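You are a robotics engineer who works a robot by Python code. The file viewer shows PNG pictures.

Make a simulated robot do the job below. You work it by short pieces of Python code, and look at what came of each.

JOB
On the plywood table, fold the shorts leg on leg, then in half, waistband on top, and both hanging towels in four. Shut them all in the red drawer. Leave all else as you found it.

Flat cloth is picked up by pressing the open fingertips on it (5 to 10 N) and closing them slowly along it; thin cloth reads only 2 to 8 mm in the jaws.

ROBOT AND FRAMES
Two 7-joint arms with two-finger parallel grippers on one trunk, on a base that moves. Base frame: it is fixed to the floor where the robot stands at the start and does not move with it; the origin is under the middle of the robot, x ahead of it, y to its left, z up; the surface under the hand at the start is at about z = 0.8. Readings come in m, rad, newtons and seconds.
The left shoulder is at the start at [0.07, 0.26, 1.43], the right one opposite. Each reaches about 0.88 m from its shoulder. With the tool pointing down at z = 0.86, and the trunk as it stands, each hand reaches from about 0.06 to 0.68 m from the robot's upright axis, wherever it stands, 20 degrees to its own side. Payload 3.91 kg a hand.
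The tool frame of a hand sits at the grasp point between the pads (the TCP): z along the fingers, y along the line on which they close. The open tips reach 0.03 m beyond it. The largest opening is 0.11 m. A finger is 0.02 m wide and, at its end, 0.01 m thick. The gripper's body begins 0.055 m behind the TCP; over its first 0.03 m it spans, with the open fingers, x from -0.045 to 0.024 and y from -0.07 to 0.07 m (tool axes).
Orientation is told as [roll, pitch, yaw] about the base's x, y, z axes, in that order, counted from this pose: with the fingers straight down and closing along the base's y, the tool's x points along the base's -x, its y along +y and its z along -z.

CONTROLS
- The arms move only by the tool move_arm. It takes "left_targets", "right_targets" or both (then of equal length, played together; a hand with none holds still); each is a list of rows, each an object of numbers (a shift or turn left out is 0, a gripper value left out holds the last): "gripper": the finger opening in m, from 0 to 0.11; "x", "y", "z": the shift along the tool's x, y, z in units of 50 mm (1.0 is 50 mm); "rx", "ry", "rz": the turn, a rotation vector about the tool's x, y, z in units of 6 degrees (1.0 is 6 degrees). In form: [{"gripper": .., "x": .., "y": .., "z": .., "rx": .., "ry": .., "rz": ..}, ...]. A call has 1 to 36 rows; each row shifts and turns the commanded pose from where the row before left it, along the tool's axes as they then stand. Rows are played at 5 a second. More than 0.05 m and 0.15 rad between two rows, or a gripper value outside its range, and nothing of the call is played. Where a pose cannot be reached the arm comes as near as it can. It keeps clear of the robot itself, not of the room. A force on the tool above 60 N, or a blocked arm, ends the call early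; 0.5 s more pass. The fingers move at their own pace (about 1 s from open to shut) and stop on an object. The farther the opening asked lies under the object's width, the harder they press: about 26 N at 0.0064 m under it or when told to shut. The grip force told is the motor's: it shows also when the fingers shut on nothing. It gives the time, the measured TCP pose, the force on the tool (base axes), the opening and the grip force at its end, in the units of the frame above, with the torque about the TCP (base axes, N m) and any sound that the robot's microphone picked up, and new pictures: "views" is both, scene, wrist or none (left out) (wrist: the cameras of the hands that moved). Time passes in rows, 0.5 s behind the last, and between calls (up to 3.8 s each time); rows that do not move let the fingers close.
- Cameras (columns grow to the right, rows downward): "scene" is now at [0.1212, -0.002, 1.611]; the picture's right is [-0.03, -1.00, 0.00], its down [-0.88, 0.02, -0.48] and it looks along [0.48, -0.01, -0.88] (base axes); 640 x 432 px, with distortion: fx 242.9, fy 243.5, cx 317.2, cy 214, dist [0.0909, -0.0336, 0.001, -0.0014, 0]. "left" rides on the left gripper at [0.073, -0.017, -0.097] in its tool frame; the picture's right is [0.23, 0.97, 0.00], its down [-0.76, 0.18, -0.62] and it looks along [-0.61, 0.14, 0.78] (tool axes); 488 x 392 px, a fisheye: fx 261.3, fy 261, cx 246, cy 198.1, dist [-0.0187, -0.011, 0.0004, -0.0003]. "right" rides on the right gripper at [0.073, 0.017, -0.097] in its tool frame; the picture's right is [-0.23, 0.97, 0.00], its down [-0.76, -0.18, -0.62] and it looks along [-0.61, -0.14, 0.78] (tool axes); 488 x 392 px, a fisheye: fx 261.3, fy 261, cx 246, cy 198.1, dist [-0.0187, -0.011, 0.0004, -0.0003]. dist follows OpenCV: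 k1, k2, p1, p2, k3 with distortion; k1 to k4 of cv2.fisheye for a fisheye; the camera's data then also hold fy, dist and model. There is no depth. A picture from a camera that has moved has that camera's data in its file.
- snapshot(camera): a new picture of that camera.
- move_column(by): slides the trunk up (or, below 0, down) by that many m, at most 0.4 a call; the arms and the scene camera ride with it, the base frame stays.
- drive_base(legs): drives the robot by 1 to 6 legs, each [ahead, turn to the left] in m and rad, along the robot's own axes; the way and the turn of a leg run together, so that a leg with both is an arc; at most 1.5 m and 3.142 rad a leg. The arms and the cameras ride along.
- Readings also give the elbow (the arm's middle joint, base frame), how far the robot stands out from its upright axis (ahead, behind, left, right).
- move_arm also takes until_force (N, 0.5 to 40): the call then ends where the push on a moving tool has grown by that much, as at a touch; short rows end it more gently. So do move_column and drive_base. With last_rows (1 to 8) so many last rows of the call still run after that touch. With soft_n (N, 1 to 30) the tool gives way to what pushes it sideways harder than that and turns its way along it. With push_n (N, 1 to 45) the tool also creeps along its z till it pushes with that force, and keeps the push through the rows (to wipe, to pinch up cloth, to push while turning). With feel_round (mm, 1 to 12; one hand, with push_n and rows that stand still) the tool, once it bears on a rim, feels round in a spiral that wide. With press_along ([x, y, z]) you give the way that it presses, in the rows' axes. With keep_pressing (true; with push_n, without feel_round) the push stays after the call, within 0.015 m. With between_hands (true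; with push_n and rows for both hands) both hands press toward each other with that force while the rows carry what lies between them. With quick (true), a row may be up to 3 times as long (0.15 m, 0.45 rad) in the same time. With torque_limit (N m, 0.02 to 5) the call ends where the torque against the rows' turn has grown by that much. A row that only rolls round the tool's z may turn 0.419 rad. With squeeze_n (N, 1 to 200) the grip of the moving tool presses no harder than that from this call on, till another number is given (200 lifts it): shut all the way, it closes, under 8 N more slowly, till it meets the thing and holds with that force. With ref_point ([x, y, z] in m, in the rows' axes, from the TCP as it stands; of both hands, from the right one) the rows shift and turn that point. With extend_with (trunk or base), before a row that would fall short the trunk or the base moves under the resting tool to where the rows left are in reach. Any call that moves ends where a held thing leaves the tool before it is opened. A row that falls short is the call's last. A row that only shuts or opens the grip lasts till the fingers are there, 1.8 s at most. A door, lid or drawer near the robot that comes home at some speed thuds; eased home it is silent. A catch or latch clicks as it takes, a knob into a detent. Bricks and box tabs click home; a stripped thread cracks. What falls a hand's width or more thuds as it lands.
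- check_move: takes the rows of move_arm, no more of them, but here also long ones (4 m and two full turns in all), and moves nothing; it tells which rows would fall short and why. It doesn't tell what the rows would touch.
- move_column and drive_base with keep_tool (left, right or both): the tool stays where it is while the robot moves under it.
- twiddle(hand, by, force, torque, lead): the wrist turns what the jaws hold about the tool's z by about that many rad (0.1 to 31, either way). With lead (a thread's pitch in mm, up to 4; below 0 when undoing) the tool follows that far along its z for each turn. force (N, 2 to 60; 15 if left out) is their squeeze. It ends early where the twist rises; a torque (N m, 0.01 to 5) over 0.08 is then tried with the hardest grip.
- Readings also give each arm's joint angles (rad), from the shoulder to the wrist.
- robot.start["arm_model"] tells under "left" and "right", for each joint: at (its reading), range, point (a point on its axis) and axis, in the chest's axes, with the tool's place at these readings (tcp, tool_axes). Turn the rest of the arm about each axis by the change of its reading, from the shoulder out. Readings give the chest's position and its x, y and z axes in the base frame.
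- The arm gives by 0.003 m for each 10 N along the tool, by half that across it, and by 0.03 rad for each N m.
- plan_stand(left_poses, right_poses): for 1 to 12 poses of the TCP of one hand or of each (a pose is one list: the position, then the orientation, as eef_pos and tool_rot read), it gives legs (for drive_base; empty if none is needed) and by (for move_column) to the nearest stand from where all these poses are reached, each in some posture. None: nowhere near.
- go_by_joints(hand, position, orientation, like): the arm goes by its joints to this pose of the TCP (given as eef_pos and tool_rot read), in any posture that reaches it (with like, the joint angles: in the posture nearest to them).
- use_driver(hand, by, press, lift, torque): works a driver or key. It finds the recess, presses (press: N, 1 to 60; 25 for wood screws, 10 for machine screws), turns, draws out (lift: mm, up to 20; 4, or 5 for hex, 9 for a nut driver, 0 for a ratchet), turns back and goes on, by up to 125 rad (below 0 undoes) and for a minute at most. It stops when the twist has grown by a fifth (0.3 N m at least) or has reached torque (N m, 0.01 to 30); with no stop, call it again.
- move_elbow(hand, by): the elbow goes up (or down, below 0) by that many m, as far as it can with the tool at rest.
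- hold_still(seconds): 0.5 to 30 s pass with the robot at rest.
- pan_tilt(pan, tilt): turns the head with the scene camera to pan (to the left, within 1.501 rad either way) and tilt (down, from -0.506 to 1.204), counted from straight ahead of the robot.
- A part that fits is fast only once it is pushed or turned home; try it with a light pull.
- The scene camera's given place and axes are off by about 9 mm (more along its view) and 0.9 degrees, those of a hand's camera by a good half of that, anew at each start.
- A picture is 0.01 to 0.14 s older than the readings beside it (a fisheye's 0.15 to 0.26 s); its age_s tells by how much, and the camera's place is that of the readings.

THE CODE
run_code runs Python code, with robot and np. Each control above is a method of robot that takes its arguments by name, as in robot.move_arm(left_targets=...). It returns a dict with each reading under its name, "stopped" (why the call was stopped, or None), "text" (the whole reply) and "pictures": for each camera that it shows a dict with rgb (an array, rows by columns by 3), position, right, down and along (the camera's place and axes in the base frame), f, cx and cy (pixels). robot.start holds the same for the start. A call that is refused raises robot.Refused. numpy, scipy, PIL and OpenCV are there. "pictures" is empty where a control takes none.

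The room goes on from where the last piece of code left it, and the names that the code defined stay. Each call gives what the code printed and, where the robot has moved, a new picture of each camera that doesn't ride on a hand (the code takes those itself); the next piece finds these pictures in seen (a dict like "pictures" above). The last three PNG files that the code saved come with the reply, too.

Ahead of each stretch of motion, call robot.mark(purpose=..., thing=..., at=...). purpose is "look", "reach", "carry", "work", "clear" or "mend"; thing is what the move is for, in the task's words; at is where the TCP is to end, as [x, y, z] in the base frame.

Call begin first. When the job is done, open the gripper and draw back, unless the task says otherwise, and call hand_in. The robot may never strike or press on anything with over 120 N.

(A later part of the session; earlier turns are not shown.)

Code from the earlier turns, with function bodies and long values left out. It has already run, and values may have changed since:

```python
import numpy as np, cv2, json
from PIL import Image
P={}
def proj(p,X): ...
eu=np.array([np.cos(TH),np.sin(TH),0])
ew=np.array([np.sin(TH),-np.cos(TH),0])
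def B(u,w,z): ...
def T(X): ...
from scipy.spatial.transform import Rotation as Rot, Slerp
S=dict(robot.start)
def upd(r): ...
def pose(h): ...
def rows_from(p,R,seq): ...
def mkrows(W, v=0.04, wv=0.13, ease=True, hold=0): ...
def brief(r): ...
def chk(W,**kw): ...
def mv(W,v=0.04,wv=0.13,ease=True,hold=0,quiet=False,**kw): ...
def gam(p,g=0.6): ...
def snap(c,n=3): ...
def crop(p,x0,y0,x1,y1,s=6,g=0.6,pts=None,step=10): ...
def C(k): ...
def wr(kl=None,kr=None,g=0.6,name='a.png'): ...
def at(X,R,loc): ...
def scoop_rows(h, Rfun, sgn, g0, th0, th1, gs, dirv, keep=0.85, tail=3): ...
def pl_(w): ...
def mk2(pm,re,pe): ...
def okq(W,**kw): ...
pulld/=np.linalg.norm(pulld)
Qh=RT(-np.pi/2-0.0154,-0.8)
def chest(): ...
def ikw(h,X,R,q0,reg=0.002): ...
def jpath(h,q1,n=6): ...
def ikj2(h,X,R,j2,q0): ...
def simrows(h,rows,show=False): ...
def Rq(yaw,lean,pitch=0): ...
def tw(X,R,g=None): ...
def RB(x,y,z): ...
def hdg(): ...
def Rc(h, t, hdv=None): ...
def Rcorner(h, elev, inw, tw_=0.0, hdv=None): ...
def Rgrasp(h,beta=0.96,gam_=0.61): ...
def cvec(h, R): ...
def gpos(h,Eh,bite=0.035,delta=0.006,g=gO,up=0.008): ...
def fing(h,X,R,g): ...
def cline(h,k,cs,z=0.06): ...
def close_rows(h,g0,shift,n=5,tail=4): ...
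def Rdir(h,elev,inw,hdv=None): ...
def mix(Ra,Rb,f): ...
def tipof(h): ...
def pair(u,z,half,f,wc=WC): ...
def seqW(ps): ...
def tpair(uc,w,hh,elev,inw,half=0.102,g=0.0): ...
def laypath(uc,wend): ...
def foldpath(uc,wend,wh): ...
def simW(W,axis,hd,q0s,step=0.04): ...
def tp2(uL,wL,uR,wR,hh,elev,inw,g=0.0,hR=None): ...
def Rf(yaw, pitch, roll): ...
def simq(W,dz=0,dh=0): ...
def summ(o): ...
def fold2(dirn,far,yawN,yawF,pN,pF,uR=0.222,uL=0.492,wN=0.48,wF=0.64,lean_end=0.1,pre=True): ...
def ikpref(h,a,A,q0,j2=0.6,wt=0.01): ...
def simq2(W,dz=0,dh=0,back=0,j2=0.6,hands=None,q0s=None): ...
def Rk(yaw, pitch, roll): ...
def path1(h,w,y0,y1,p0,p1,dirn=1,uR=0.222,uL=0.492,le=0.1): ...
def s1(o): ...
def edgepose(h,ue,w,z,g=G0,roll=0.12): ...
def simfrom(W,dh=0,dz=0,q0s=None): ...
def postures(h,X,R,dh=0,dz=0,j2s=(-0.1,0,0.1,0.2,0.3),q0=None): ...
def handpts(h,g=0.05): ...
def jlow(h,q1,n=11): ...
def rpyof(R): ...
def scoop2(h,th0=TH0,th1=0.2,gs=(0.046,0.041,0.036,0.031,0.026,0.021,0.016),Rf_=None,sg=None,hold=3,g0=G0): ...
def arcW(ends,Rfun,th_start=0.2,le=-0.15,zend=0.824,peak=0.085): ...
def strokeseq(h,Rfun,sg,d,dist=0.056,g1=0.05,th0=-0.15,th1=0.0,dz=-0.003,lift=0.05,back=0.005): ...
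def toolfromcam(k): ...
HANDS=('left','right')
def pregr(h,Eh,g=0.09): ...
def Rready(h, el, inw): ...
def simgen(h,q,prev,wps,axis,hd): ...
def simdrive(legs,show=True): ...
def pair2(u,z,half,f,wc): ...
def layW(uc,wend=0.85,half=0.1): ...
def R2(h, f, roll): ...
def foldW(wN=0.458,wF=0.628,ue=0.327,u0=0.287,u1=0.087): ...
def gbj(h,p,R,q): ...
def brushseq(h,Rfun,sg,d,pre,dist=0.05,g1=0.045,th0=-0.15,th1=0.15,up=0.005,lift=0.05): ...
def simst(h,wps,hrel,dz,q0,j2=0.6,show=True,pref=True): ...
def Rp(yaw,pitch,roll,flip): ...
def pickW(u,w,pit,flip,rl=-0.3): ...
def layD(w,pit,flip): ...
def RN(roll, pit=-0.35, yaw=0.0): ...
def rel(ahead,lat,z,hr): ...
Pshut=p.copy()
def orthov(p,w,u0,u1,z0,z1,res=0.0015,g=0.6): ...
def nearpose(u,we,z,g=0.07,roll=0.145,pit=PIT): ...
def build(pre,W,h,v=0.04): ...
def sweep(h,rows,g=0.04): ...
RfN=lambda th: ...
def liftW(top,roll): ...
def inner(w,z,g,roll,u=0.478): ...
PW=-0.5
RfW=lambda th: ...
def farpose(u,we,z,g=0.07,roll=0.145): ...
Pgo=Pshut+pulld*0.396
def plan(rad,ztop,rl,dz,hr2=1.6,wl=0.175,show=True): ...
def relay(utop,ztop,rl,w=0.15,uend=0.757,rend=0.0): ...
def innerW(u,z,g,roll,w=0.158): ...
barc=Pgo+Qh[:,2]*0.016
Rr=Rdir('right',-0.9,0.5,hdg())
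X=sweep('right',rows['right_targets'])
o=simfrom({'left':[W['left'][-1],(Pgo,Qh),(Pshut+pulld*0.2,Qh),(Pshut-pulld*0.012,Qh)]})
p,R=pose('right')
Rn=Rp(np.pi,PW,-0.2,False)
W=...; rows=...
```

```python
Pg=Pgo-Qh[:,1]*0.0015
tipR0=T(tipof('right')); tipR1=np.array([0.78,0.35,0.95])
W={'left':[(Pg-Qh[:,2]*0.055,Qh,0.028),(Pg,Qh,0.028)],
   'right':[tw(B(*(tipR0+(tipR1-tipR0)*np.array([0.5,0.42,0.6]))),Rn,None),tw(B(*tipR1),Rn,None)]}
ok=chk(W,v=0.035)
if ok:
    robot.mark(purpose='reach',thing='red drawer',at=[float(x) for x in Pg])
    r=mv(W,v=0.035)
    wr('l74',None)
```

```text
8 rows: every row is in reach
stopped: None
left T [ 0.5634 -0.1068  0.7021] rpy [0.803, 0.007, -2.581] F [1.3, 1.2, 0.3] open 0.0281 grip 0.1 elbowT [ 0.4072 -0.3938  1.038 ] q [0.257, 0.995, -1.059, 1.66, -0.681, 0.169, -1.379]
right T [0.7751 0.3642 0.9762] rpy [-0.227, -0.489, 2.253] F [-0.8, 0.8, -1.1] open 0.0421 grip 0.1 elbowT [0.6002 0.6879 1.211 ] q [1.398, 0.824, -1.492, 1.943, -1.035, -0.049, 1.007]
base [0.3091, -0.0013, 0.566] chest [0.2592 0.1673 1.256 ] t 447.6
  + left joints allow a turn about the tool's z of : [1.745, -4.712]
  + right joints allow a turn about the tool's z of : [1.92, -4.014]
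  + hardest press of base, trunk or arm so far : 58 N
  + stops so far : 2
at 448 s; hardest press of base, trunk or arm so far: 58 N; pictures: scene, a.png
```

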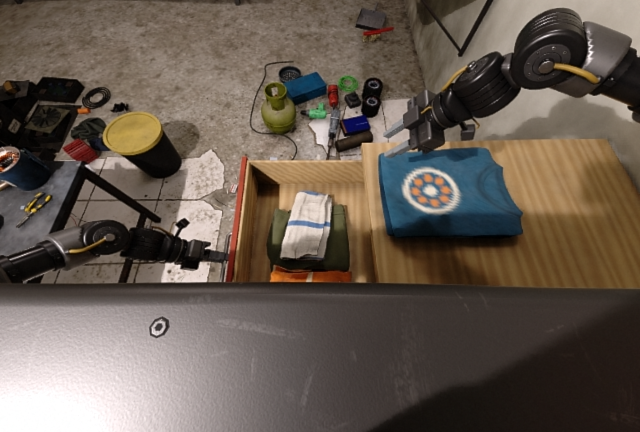

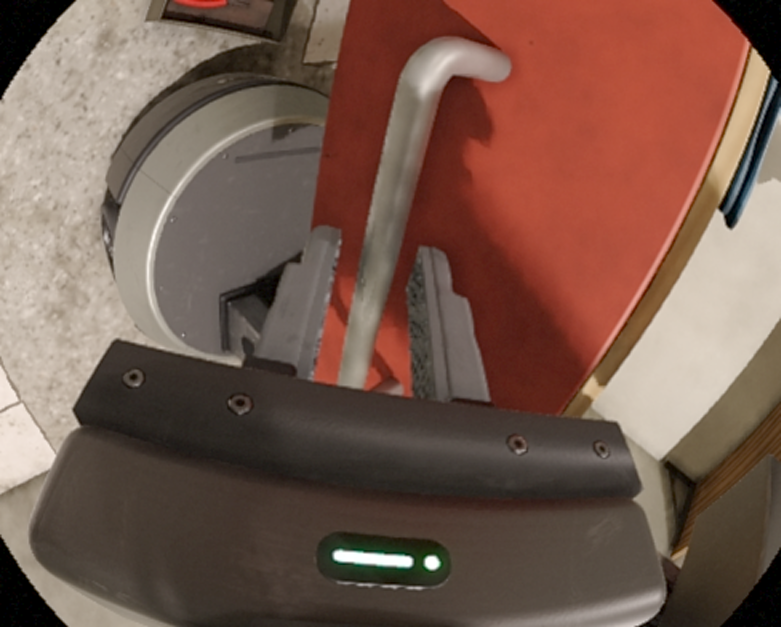

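```python
p,R=pose('left')
tgt=p-pulld*(0.396-0.03)
W={'left':[(tgt,R,None)]}
print(chk(W,v=0.03)); simrows('left',mkrows(W,v=0.03)['left_targets'])
robot.mark(purpose='work',thing='red drawer',at=[float(x) for x in Pshut])
r=upd(robot.move_arm(left_targets=[{'gripper':0.0}]*3)); brief(r)
if 0.006<S['left_opening']<0.02 and S['left_grip_force']>10:
    p,R=pose('left')
    r=mv({'left':[(p-pulld*(0.396-0.03),R,None)]},v=0.03,soft_n=10)
    wr('l75',None)
```

```text
14 rows: every row is in reach
True
left sim: minJ2 0.24 J5 -0.68 -0.65 J6 -0.46 0.14 err 0.0 elbow u 0.41 0.48 zmin 0.91
stopped: None
left T [ 0.5633 -0.1062  0.7027] rpy [0.805, -0.002, -2.573] F [2.5, -1.2, 1.1] open 0.012 grip 25.9 elbowT [ 0.4072 -0.3938  1.038 ] q [0.257, 0.993, -1.058, 1.66, -0.682, 0.171, -1.367]
right T [0.7751 0.3645 0.9761] rpy [-0.227, -0.49, 2.253] F [-0.7, 0.7, -1.2] open 0.0421 grip 0.2 elbowT [0.6002 0.6879 1.211 ] q [1.4, 0.824, -1.494, 1.943, -1.035, -0.049, 1.007]
base [0.3091, -0.0013, 0.566] chest [0.2592 0.168  1.256 ] t 448.7
  + left_mean force : [2.02, -0.11, 1.15]
  + right_mean force : [-0.74, 0.66, -1.2]
  + left joints allow a turn about the tool's z of : [1.745, -4.712]
  + hardest press of base, trunk or arm so far : 58 N
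  + stops so far : 2
stopped: None
left T [0.569  0.2516 0.7004] rpy [0.782, -0.005, -2.557] F [-5.0, 14.3, 5.2] open 0.0117 grip 25.4 elbowT [ 0.4752 -0.1552  0.91  ] q [0.361, 0.248, -1.196, 1.562, -0.649, -0.489, -1.168]
right T [0.7753 0.3624 0.9765] rpy [-0.227, -0.487, 2.253] F [-0.7, 0.4, -0.3] open 0.0421 grip 0.0 elbowT [0.6002 0.6879 1.211 ] q [1.4, 0.822, -1.494, 1.944, -1.035, -0.051, 1.009]
base [0.3092, -0.0013, 0.566] chest [0.2593 0.1658 1.2559] t 452.1
  + left joints allow a turn about the tool's z of : [2.618, -3.142]
  + hardest press of base, trunk or arm so far : 58 N
  + stops so far : 2
at 452 s; hardest press of base, trunk or arm so far: 58 N; pictures: scene, a.png
```

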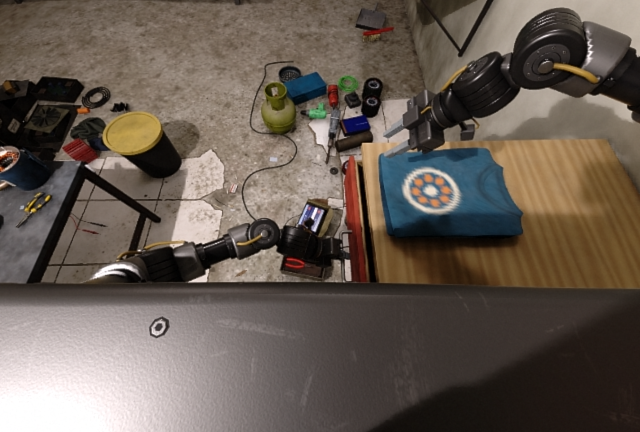

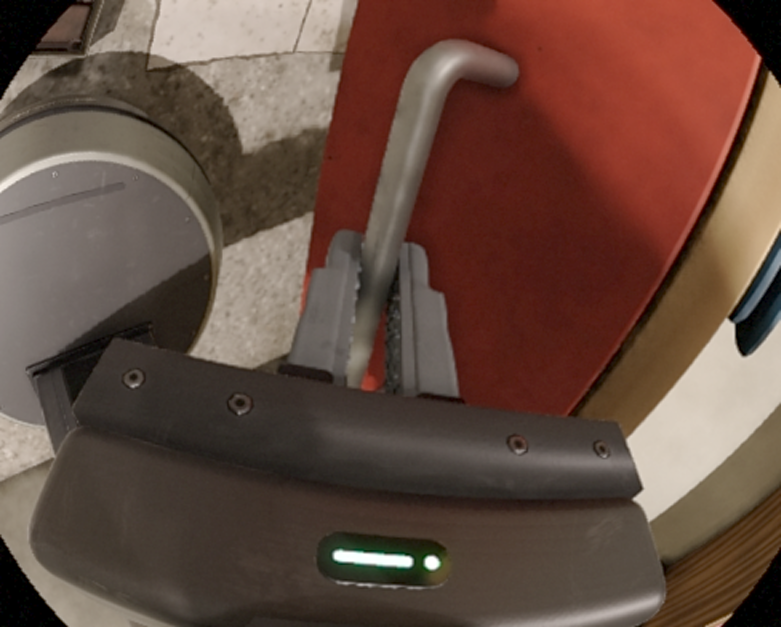

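```python
p,R=pose('left')
d=float((p-Pshut)@pulld); print(d)
steps=[0.005]*5+[0.003]*4+[0.002]*8
seq=[];s=0
for st in steps:
    s+=st; seq.append((p-pulld*s,R,None))
print(s)
rows=rows_from(p,R,seq)
print(robot.check_move(left_targets=rows)['text']); simrows('left',rows)
robot.mark(purpose='work',thing='red drawer',at=[float(x) for x in Pshut])
r=upd(robot.move_arm(left_targets=rows,until_force=15)); brief(r)
wr('l76',None)
```

```text
0.03835860536003106
0.05300000000000002
every row is in reach
left sim: minJ2 0.12 J5 -0.65 -0.62 J6 -0.51 -0.49 err 0.0 elbow u 0.48 0.48 zmin 0.91
stopped: stopped in row 17 (left hand): the force on the tool changed by as much as was asked; the commanded pose now lies on the row's line, as far along as the tool got
left T [0.5692 0.2966 0.6971] rpy [0.766, -0.009, -2.553] F [1.3, 2.4, 0.4] open 0.0117 grip 25.9 elbowT [ 0.4821 -0.1126  0.908 ] q [0.377, 0.136, -1.222, 1.461, -0.623, -0.522, -1.173]
right T [0.7745 0.3647 0.9766] rpy [-0.227, -0.489, 2.252] F [-0.6, 0.5, -0.8] open 0.0421 grip 0.0 elbowT [0.5988 0.6882 1.211 ] q [1.4, 0.824, -1.492, 1.944, -1.035, -0.051, 1.009]
base [0.3091, -0.0013, 0.564] chest [0.2588 0.1675 1.256 ] t 456.2
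  + left joints allow a turn about the tool's z of : [2.793, -2.269]
  + hardest press of base, trunk or arm so far : 58 N
  + stops so far : 2
  + stopped in row 17 (left hand) : the force on the tool changed by as much as was asked; the commanded pose now lies on the row's line, as far along as the tool got
at 456 s; hardest press of base, trunk or arm so far: 58 N; pictures: scene, a.png
```

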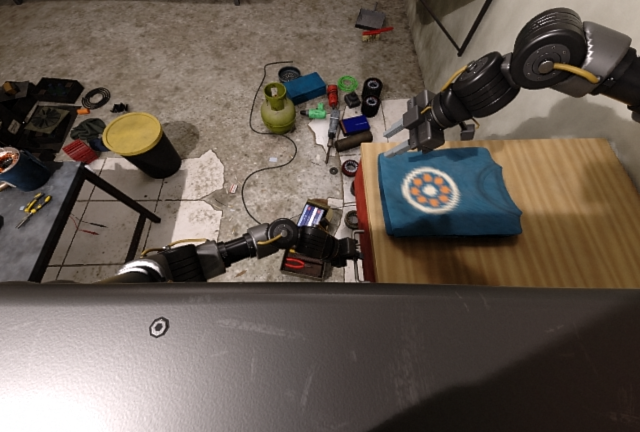

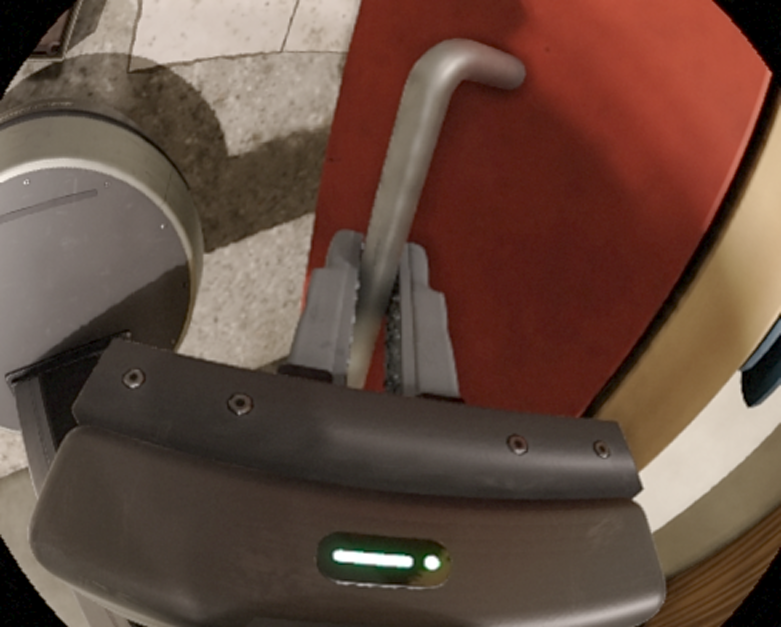

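```python
P['s66']=snap('scene',4)
for k,v in P.items():
    if k.startswith('s') and k[1:].isdigit() and int(k[1:])>45:
        print(k,T(np.array(v['position'])).round(3),np.round(v['along'],2))
for k,v in P.items():
    if k.startswith('l') and k[1:].isdigit() and int(k[1:])>50:
        print(k,T(np.array(v['position'])).round(3),np.round(v['along'],2))
im=gam(P['s66'],0.7)['rgb'][130:295,320:420]
Image.fromarray(cv2.resize(im,None,fx=6,fy=6,interpolation=cv2.INTER_CUBIC)).save('a.png')
```

```text
s46 [0.257 0.281 1.601] [ 0.22 -0.35 -0.91]
s47 [0.257 0.283 1.601] [ 0.22 -0.34 -0.91]
s48 [0.257 0.282 1.601] [ 0.22 -0.35 -0.91]
s49 [0.257 0.282 1.602] [ 0.22 -0.35 -0.91]
s50 [0.213 0.273 1.602] [ 0.07 -0.4  -0.91]
s51 [0.213 0.271 1.602] [ 0.07 -0.4  -0.91]
s52 [0.214 0.273 1.602] [ 0.07 -0.4  -0.91]
s53 [0.327 0.26  1.602] [ 0.38 -0.14 -0.91]
s54 [0.325 0.263 1.602] [ 0.38 -0.14 -0.91]
s55 [0.326 0.26  1.601] [ 0.38 -0.14 -0.91]
s56 [0.327 0.26  1.601] [ 0.38 -0.14 -0.91]
s57 [0.327 0.26  1.601] [ 0.38 -0.14 -0.91]
s58 [0.327 0.26  1.602] [ 0.38 -0.14 -0.91]
s59 [0.374 0.168 1.602] [ 0.34  0.22 -0.91]
s60 [0.374 0.169 1.433] [ 0.34  0.22 -0.91]
s61 [0.374 0.169 1.433] [ 0.34  0.22 -0.91]
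s62 [0.374 0.168 1.431] [ 0.34  0.22 -0.91]
s63 [0.374 0.168 1.432] [ 0.34  0.22 -0.91]
s64 [0.374 0.168 1.432] [ 0.34  0.22 -0.91]
s65 [0.374 0.168 1.432] [ 0.34  0.22 -0.91]
s66 [0.373 0.169 1.432] [ 0.34  0.22 -0.91]
l51 [0.456 0.341 0.97 ] [-0.62 -0.75 -0.22]
l52 [0.34  0.634 1.011] [-0.31  0.1  -0.94]
l53 [0.324 0.645 0.953] [-0.3   0.11 -0.95]
l54 [0.326 0.645 0.948] [-0.38  0.07 -0.92]
l55 [0.08  0.634 0.97 ] [-0.11  0.18 -0.98]
l56 [0.06  0.632 1.02 ] [-0.39 -0.01 -0.92]
l57 [0.641 0.168 0.799] [-0.15 -0.88 -0.45]
l58 [0.643 0.209 0.759] [-0.15 -0.88 -0.45]
l59 [ 0.638 -0.192  0.758] [-0.15 -0.9  -0.42]
l60 [0.597 0.377 0.941] [-0.61 -0.64 -0.47]
l61 [0.597 0.395 0.896] [-0.61 -0.64 -0.46]
l62 [0.597 0.404 0.894] [-0.58 -0.69 -0.43]
l63 [0.591 0.179 1.049] [-0.47 -0.86 -0.2 ]
l64 [0.595 0.044 0.738] [-0.59 -0.67 -0.45]
l65 [0.594 0.08  0.872] [-0.61 -0.65 -0.46]
l66 [0.825 0.235 0.998] [-0.81 -0.38 -0.45]
l67 [0.826 0.234 0.998] [-0.81 -0.38 -0.45]
l68 [0.826 0.236 0.998] [-0.81 -0.38 -0.45]
l69 [ 0.653 -0.245  0.998] [-0.19 -0.87 -0.45]
l70 [ 0.653 -0.245  0.828] [-0.19 -0.87 -0.45]
l71 [ 0.653 -0.245  0.828] [-0.19 -0.87 -0.45]
l72 [ 0.653 -0.245  0.828] [-0.19 -0.87 -0.45]
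l73 [ 0.653 -0.245  0.828] [-0.19 -0.87 -0.45]
l74 [ 0.637 -0.187  0.758] [-0.16 -0.88 -0.45]
l75 [0.641 0.17  0.757] [-0.15 -0.88 -0.45]
l76 [0.641 0.216 0.755] [-0.15 -0.88 -0.46]
at 456 s; hardest press of base, trunk or arm so far: 58 N; pictures: a.png
```

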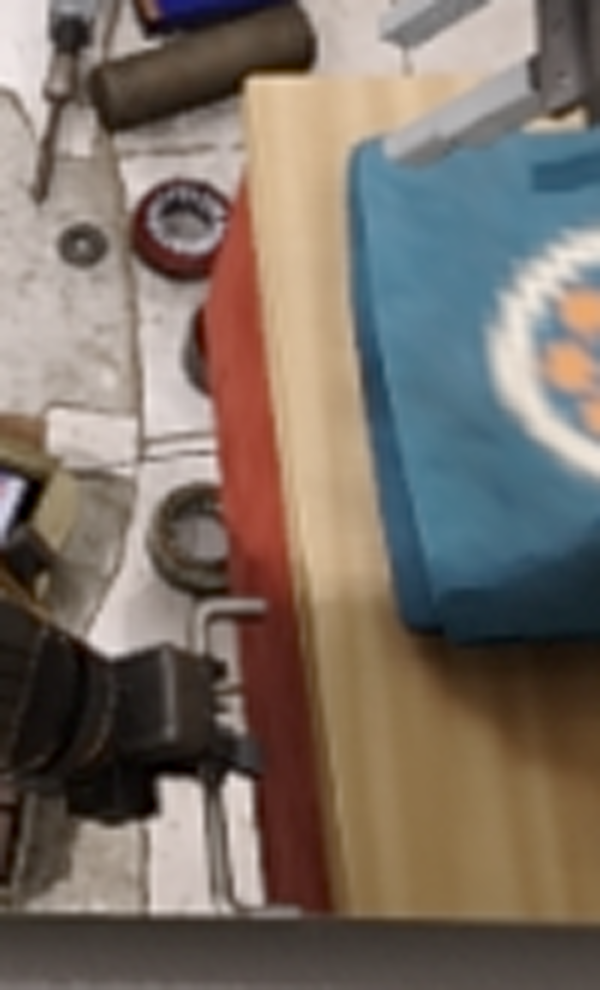

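```python
ims=[cv2.resize(gam(P[k],0.6)['rgb'],None,fx=1.6,fy=1.6,interpolation=cv2.INTER_CUBIC) for k in('l58','l76')]
Image.fromarray(np.hstack(ims)).save('a.png')
a=orthov(C('l58'),0.334,0.45,0.80,0.58,0.84); b=orthov(C('l76'),0.334,0.45,0.80,0.58,0.84)
print(type(a))
try:
    Image.fromarray(np.hstack([np.array(a),np.array(b)])).save('b.png')
except Exception as e: print(e)
```

```text
<class 'numpy.ndarray'>
at 456 s; hardest press of base, trunk or arm so far: 58 N; pictures: a.png, b.png
```

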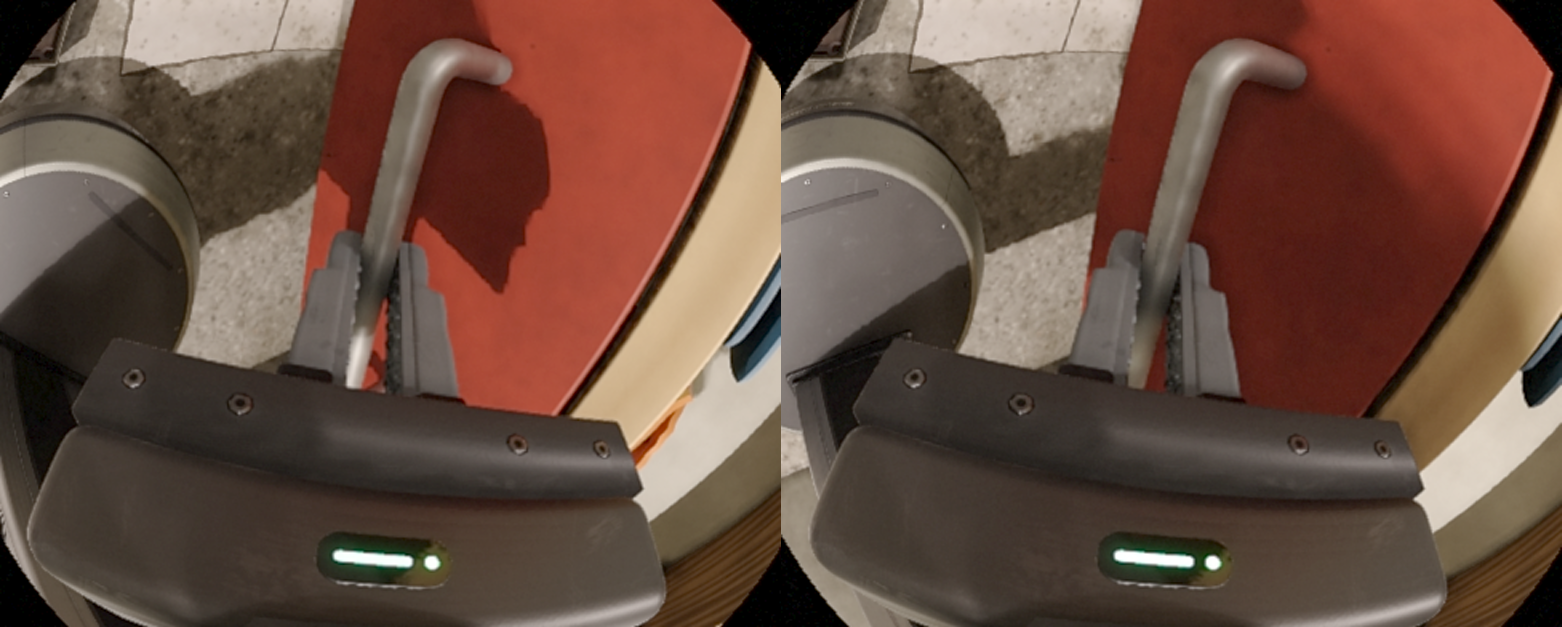

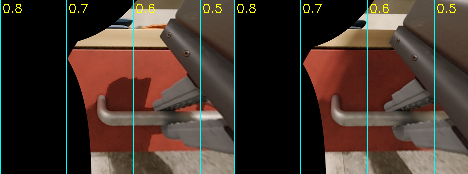

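```python
p,R=pose('left')
p1=p-R[:,2]*0.06
p2=B(*(T(p1)+np.array([0.0,-0.14,0.10])))
W={'left':[(p1,R,0.028),(p2,R,0.07)]}
rows=mkrows(W,v=0.04)['left_targets']
# keep the jaws narrow until the fingers are off the bar
pp=0
for r_ in rows:
    pp+=np.linalg.norm([r_['x'],r_['y'],r_['z']])*0.05
    r_['gripper']=0.028 if pp<0.09 else 0.07
rows=[{'gripper':0.028}]*2+rows
print(robot.check_move(left_targets=rows)['text']); qs,els=simrows('left',rows); print(els[-1].round(2), [r_['gripper'] for r_ in rows])
sw=sweep('left',rows,0.028); print(sw[:,:,1].max(1).round(3))
```

```text
every row is in reach
left sim: minJ2 0.14 J5 -1.0 -0.63 J6 -0.59 -0.48 err 0.0 elbow u 0.48 0.5 zmin 0.91
[ 0.5  -0.29  0.98] [0.028, 0.028, 0.028, 0.028, 0.07, 0.07, 0.07, 0.07, 0.07]
[0.335 0.335 0.322 0.295 0.281 0.25  0.219 0.186 0.168]
at 456 s; hardest press of base, trunk or arm so far: 58 N; pictures: scene
```

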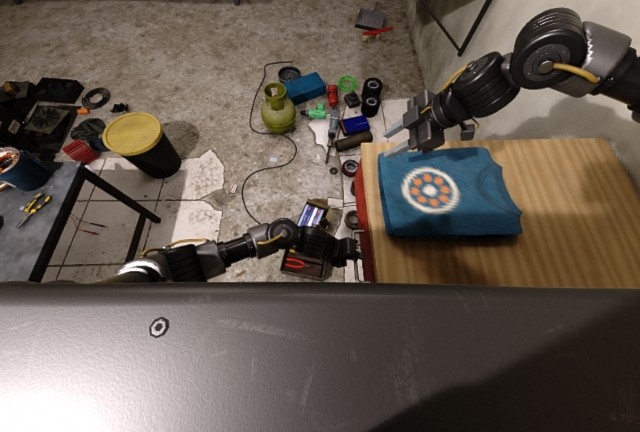

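```python
for r_ in rows[:4]: r_['gripper']=0.022
robot.mark(purpose='clear',thing='red drawer',at=[float(x) for x in p2])
r=upd(robot.move_arm(left_targets=rows)); brief(r)
P['s67']=snap('scene',4)
wr('l77','r73')
Image.fromarray(cv2.resize(gam(P['s67'],0.8)['rgb'],None,fx=2,fy=2,interpolation=cv2.INTER_CUBIC)).save('b.png')
Image.fromarray(cv2.resize(orthov(C('l77'),0.334,0.25,0.90,0.55,0.86),None,fx=3,fy=3,interpolation=cv2.INTER_CUBIC)).save('c.png')
```

```text
stopped: None
left T [0.5681 0.1158 0.841 ] rpy [0.766, -0.004, -2.555] F [1.3, 1.0, 0.2] open 0.0697 grip 0.0 elbowT [ 0.4994 -0.2898  0.979 ] q [0.49, 0.625, -1.052, 2.189, -1.018, -0.489, -0.641]
right T [0.7752 0.364  0.976 ] rpy [-0.227, -0.489, 2.253] F [-0.3, 0.2, -0.5] open 0.0421 grip 0.0 elbowT [0.6002 0.6879 1.21  ] q [1.398, 0.824, -1.492, 1.943, -1.035, -0.049, 1.005]
base [0.3091, -0.0013, 0.566] chest [0.259  0.1674 1.256 ] t 458.7
  + left joints allow a turn about the tool's z of : [2.269, -3.665]
  + hardest press of base, trunk or arm so far : 58 N
  + stops so far : 2
at 459 s; hardest press of base, trunk or arm so far: 58 N; pictures: scene, a.png, b.png, c.png
```

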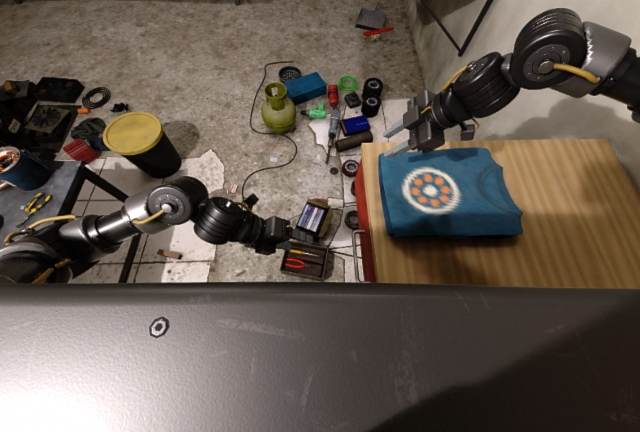

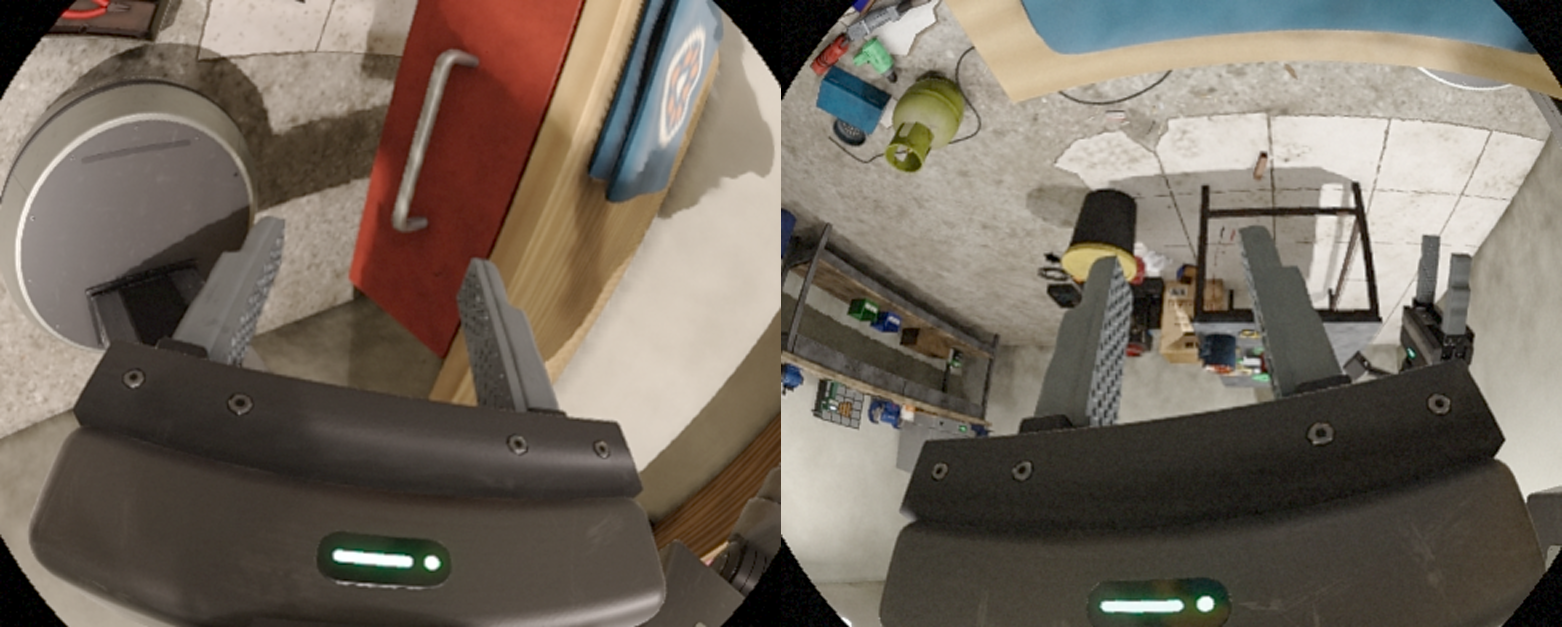

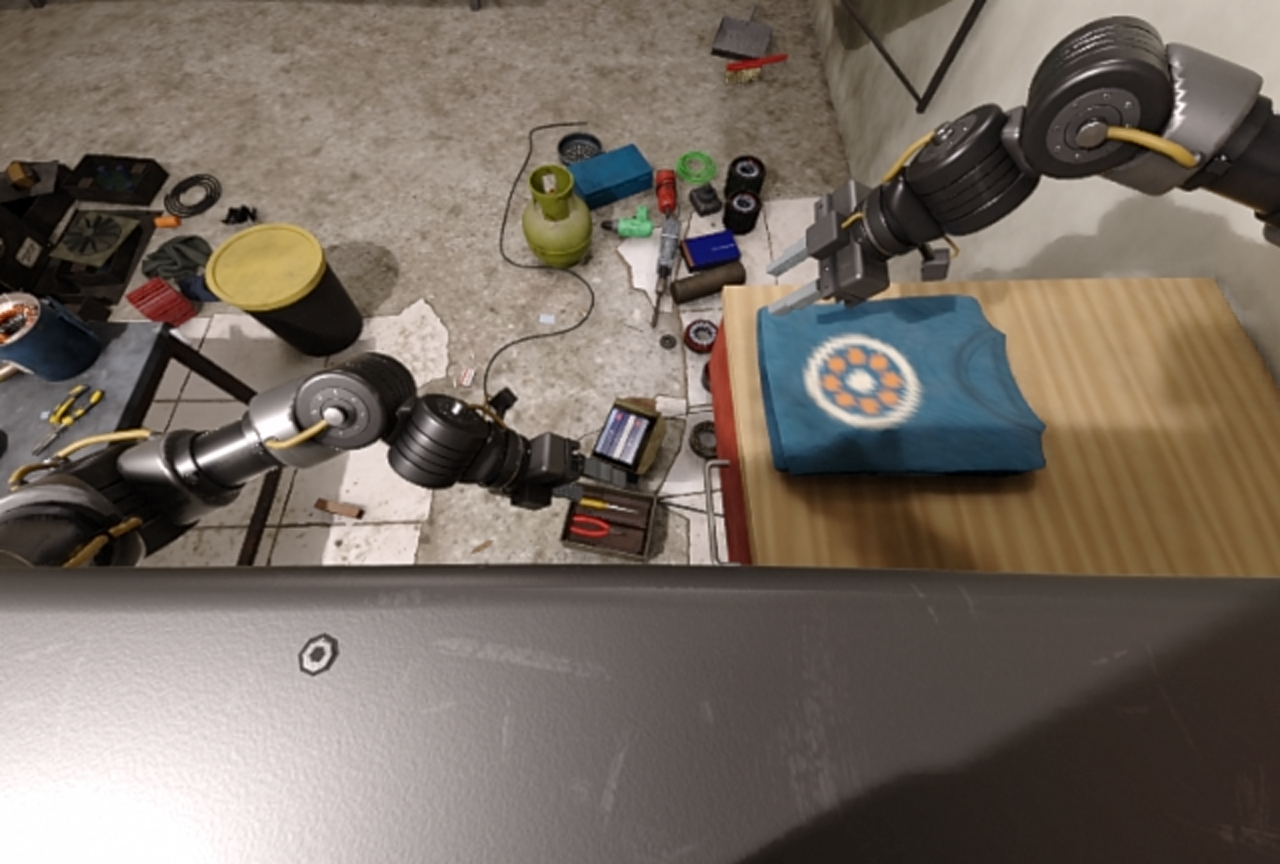

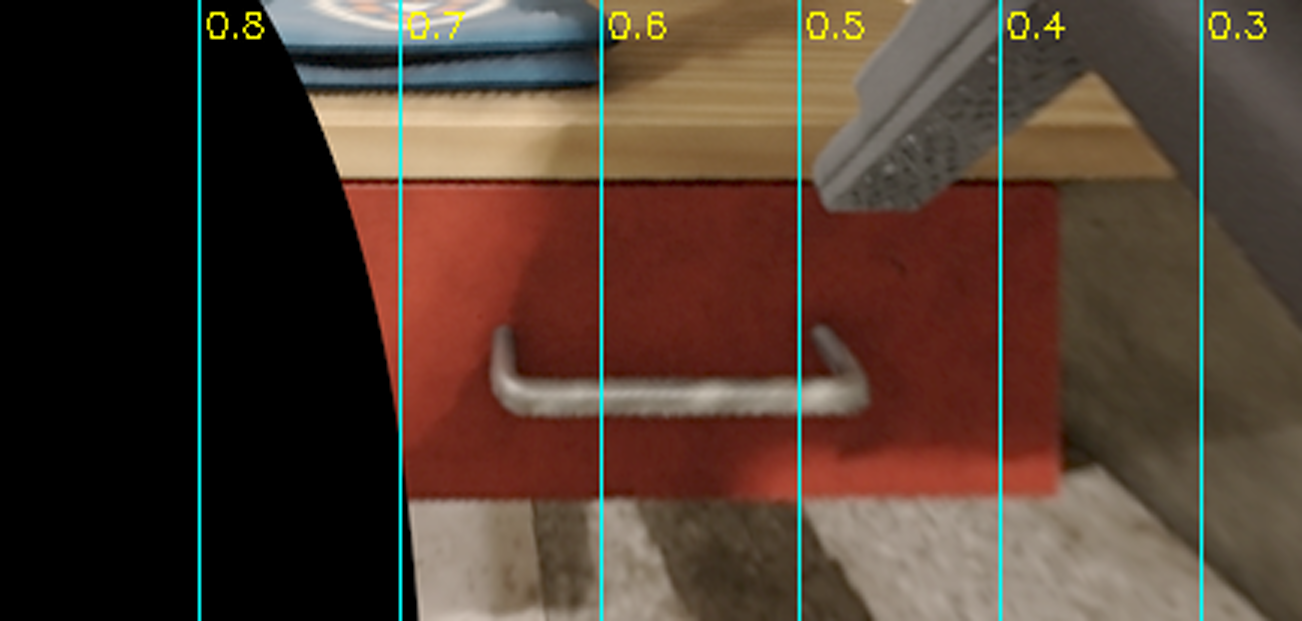

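Request:
hand_in()

```text
Handed in.
```

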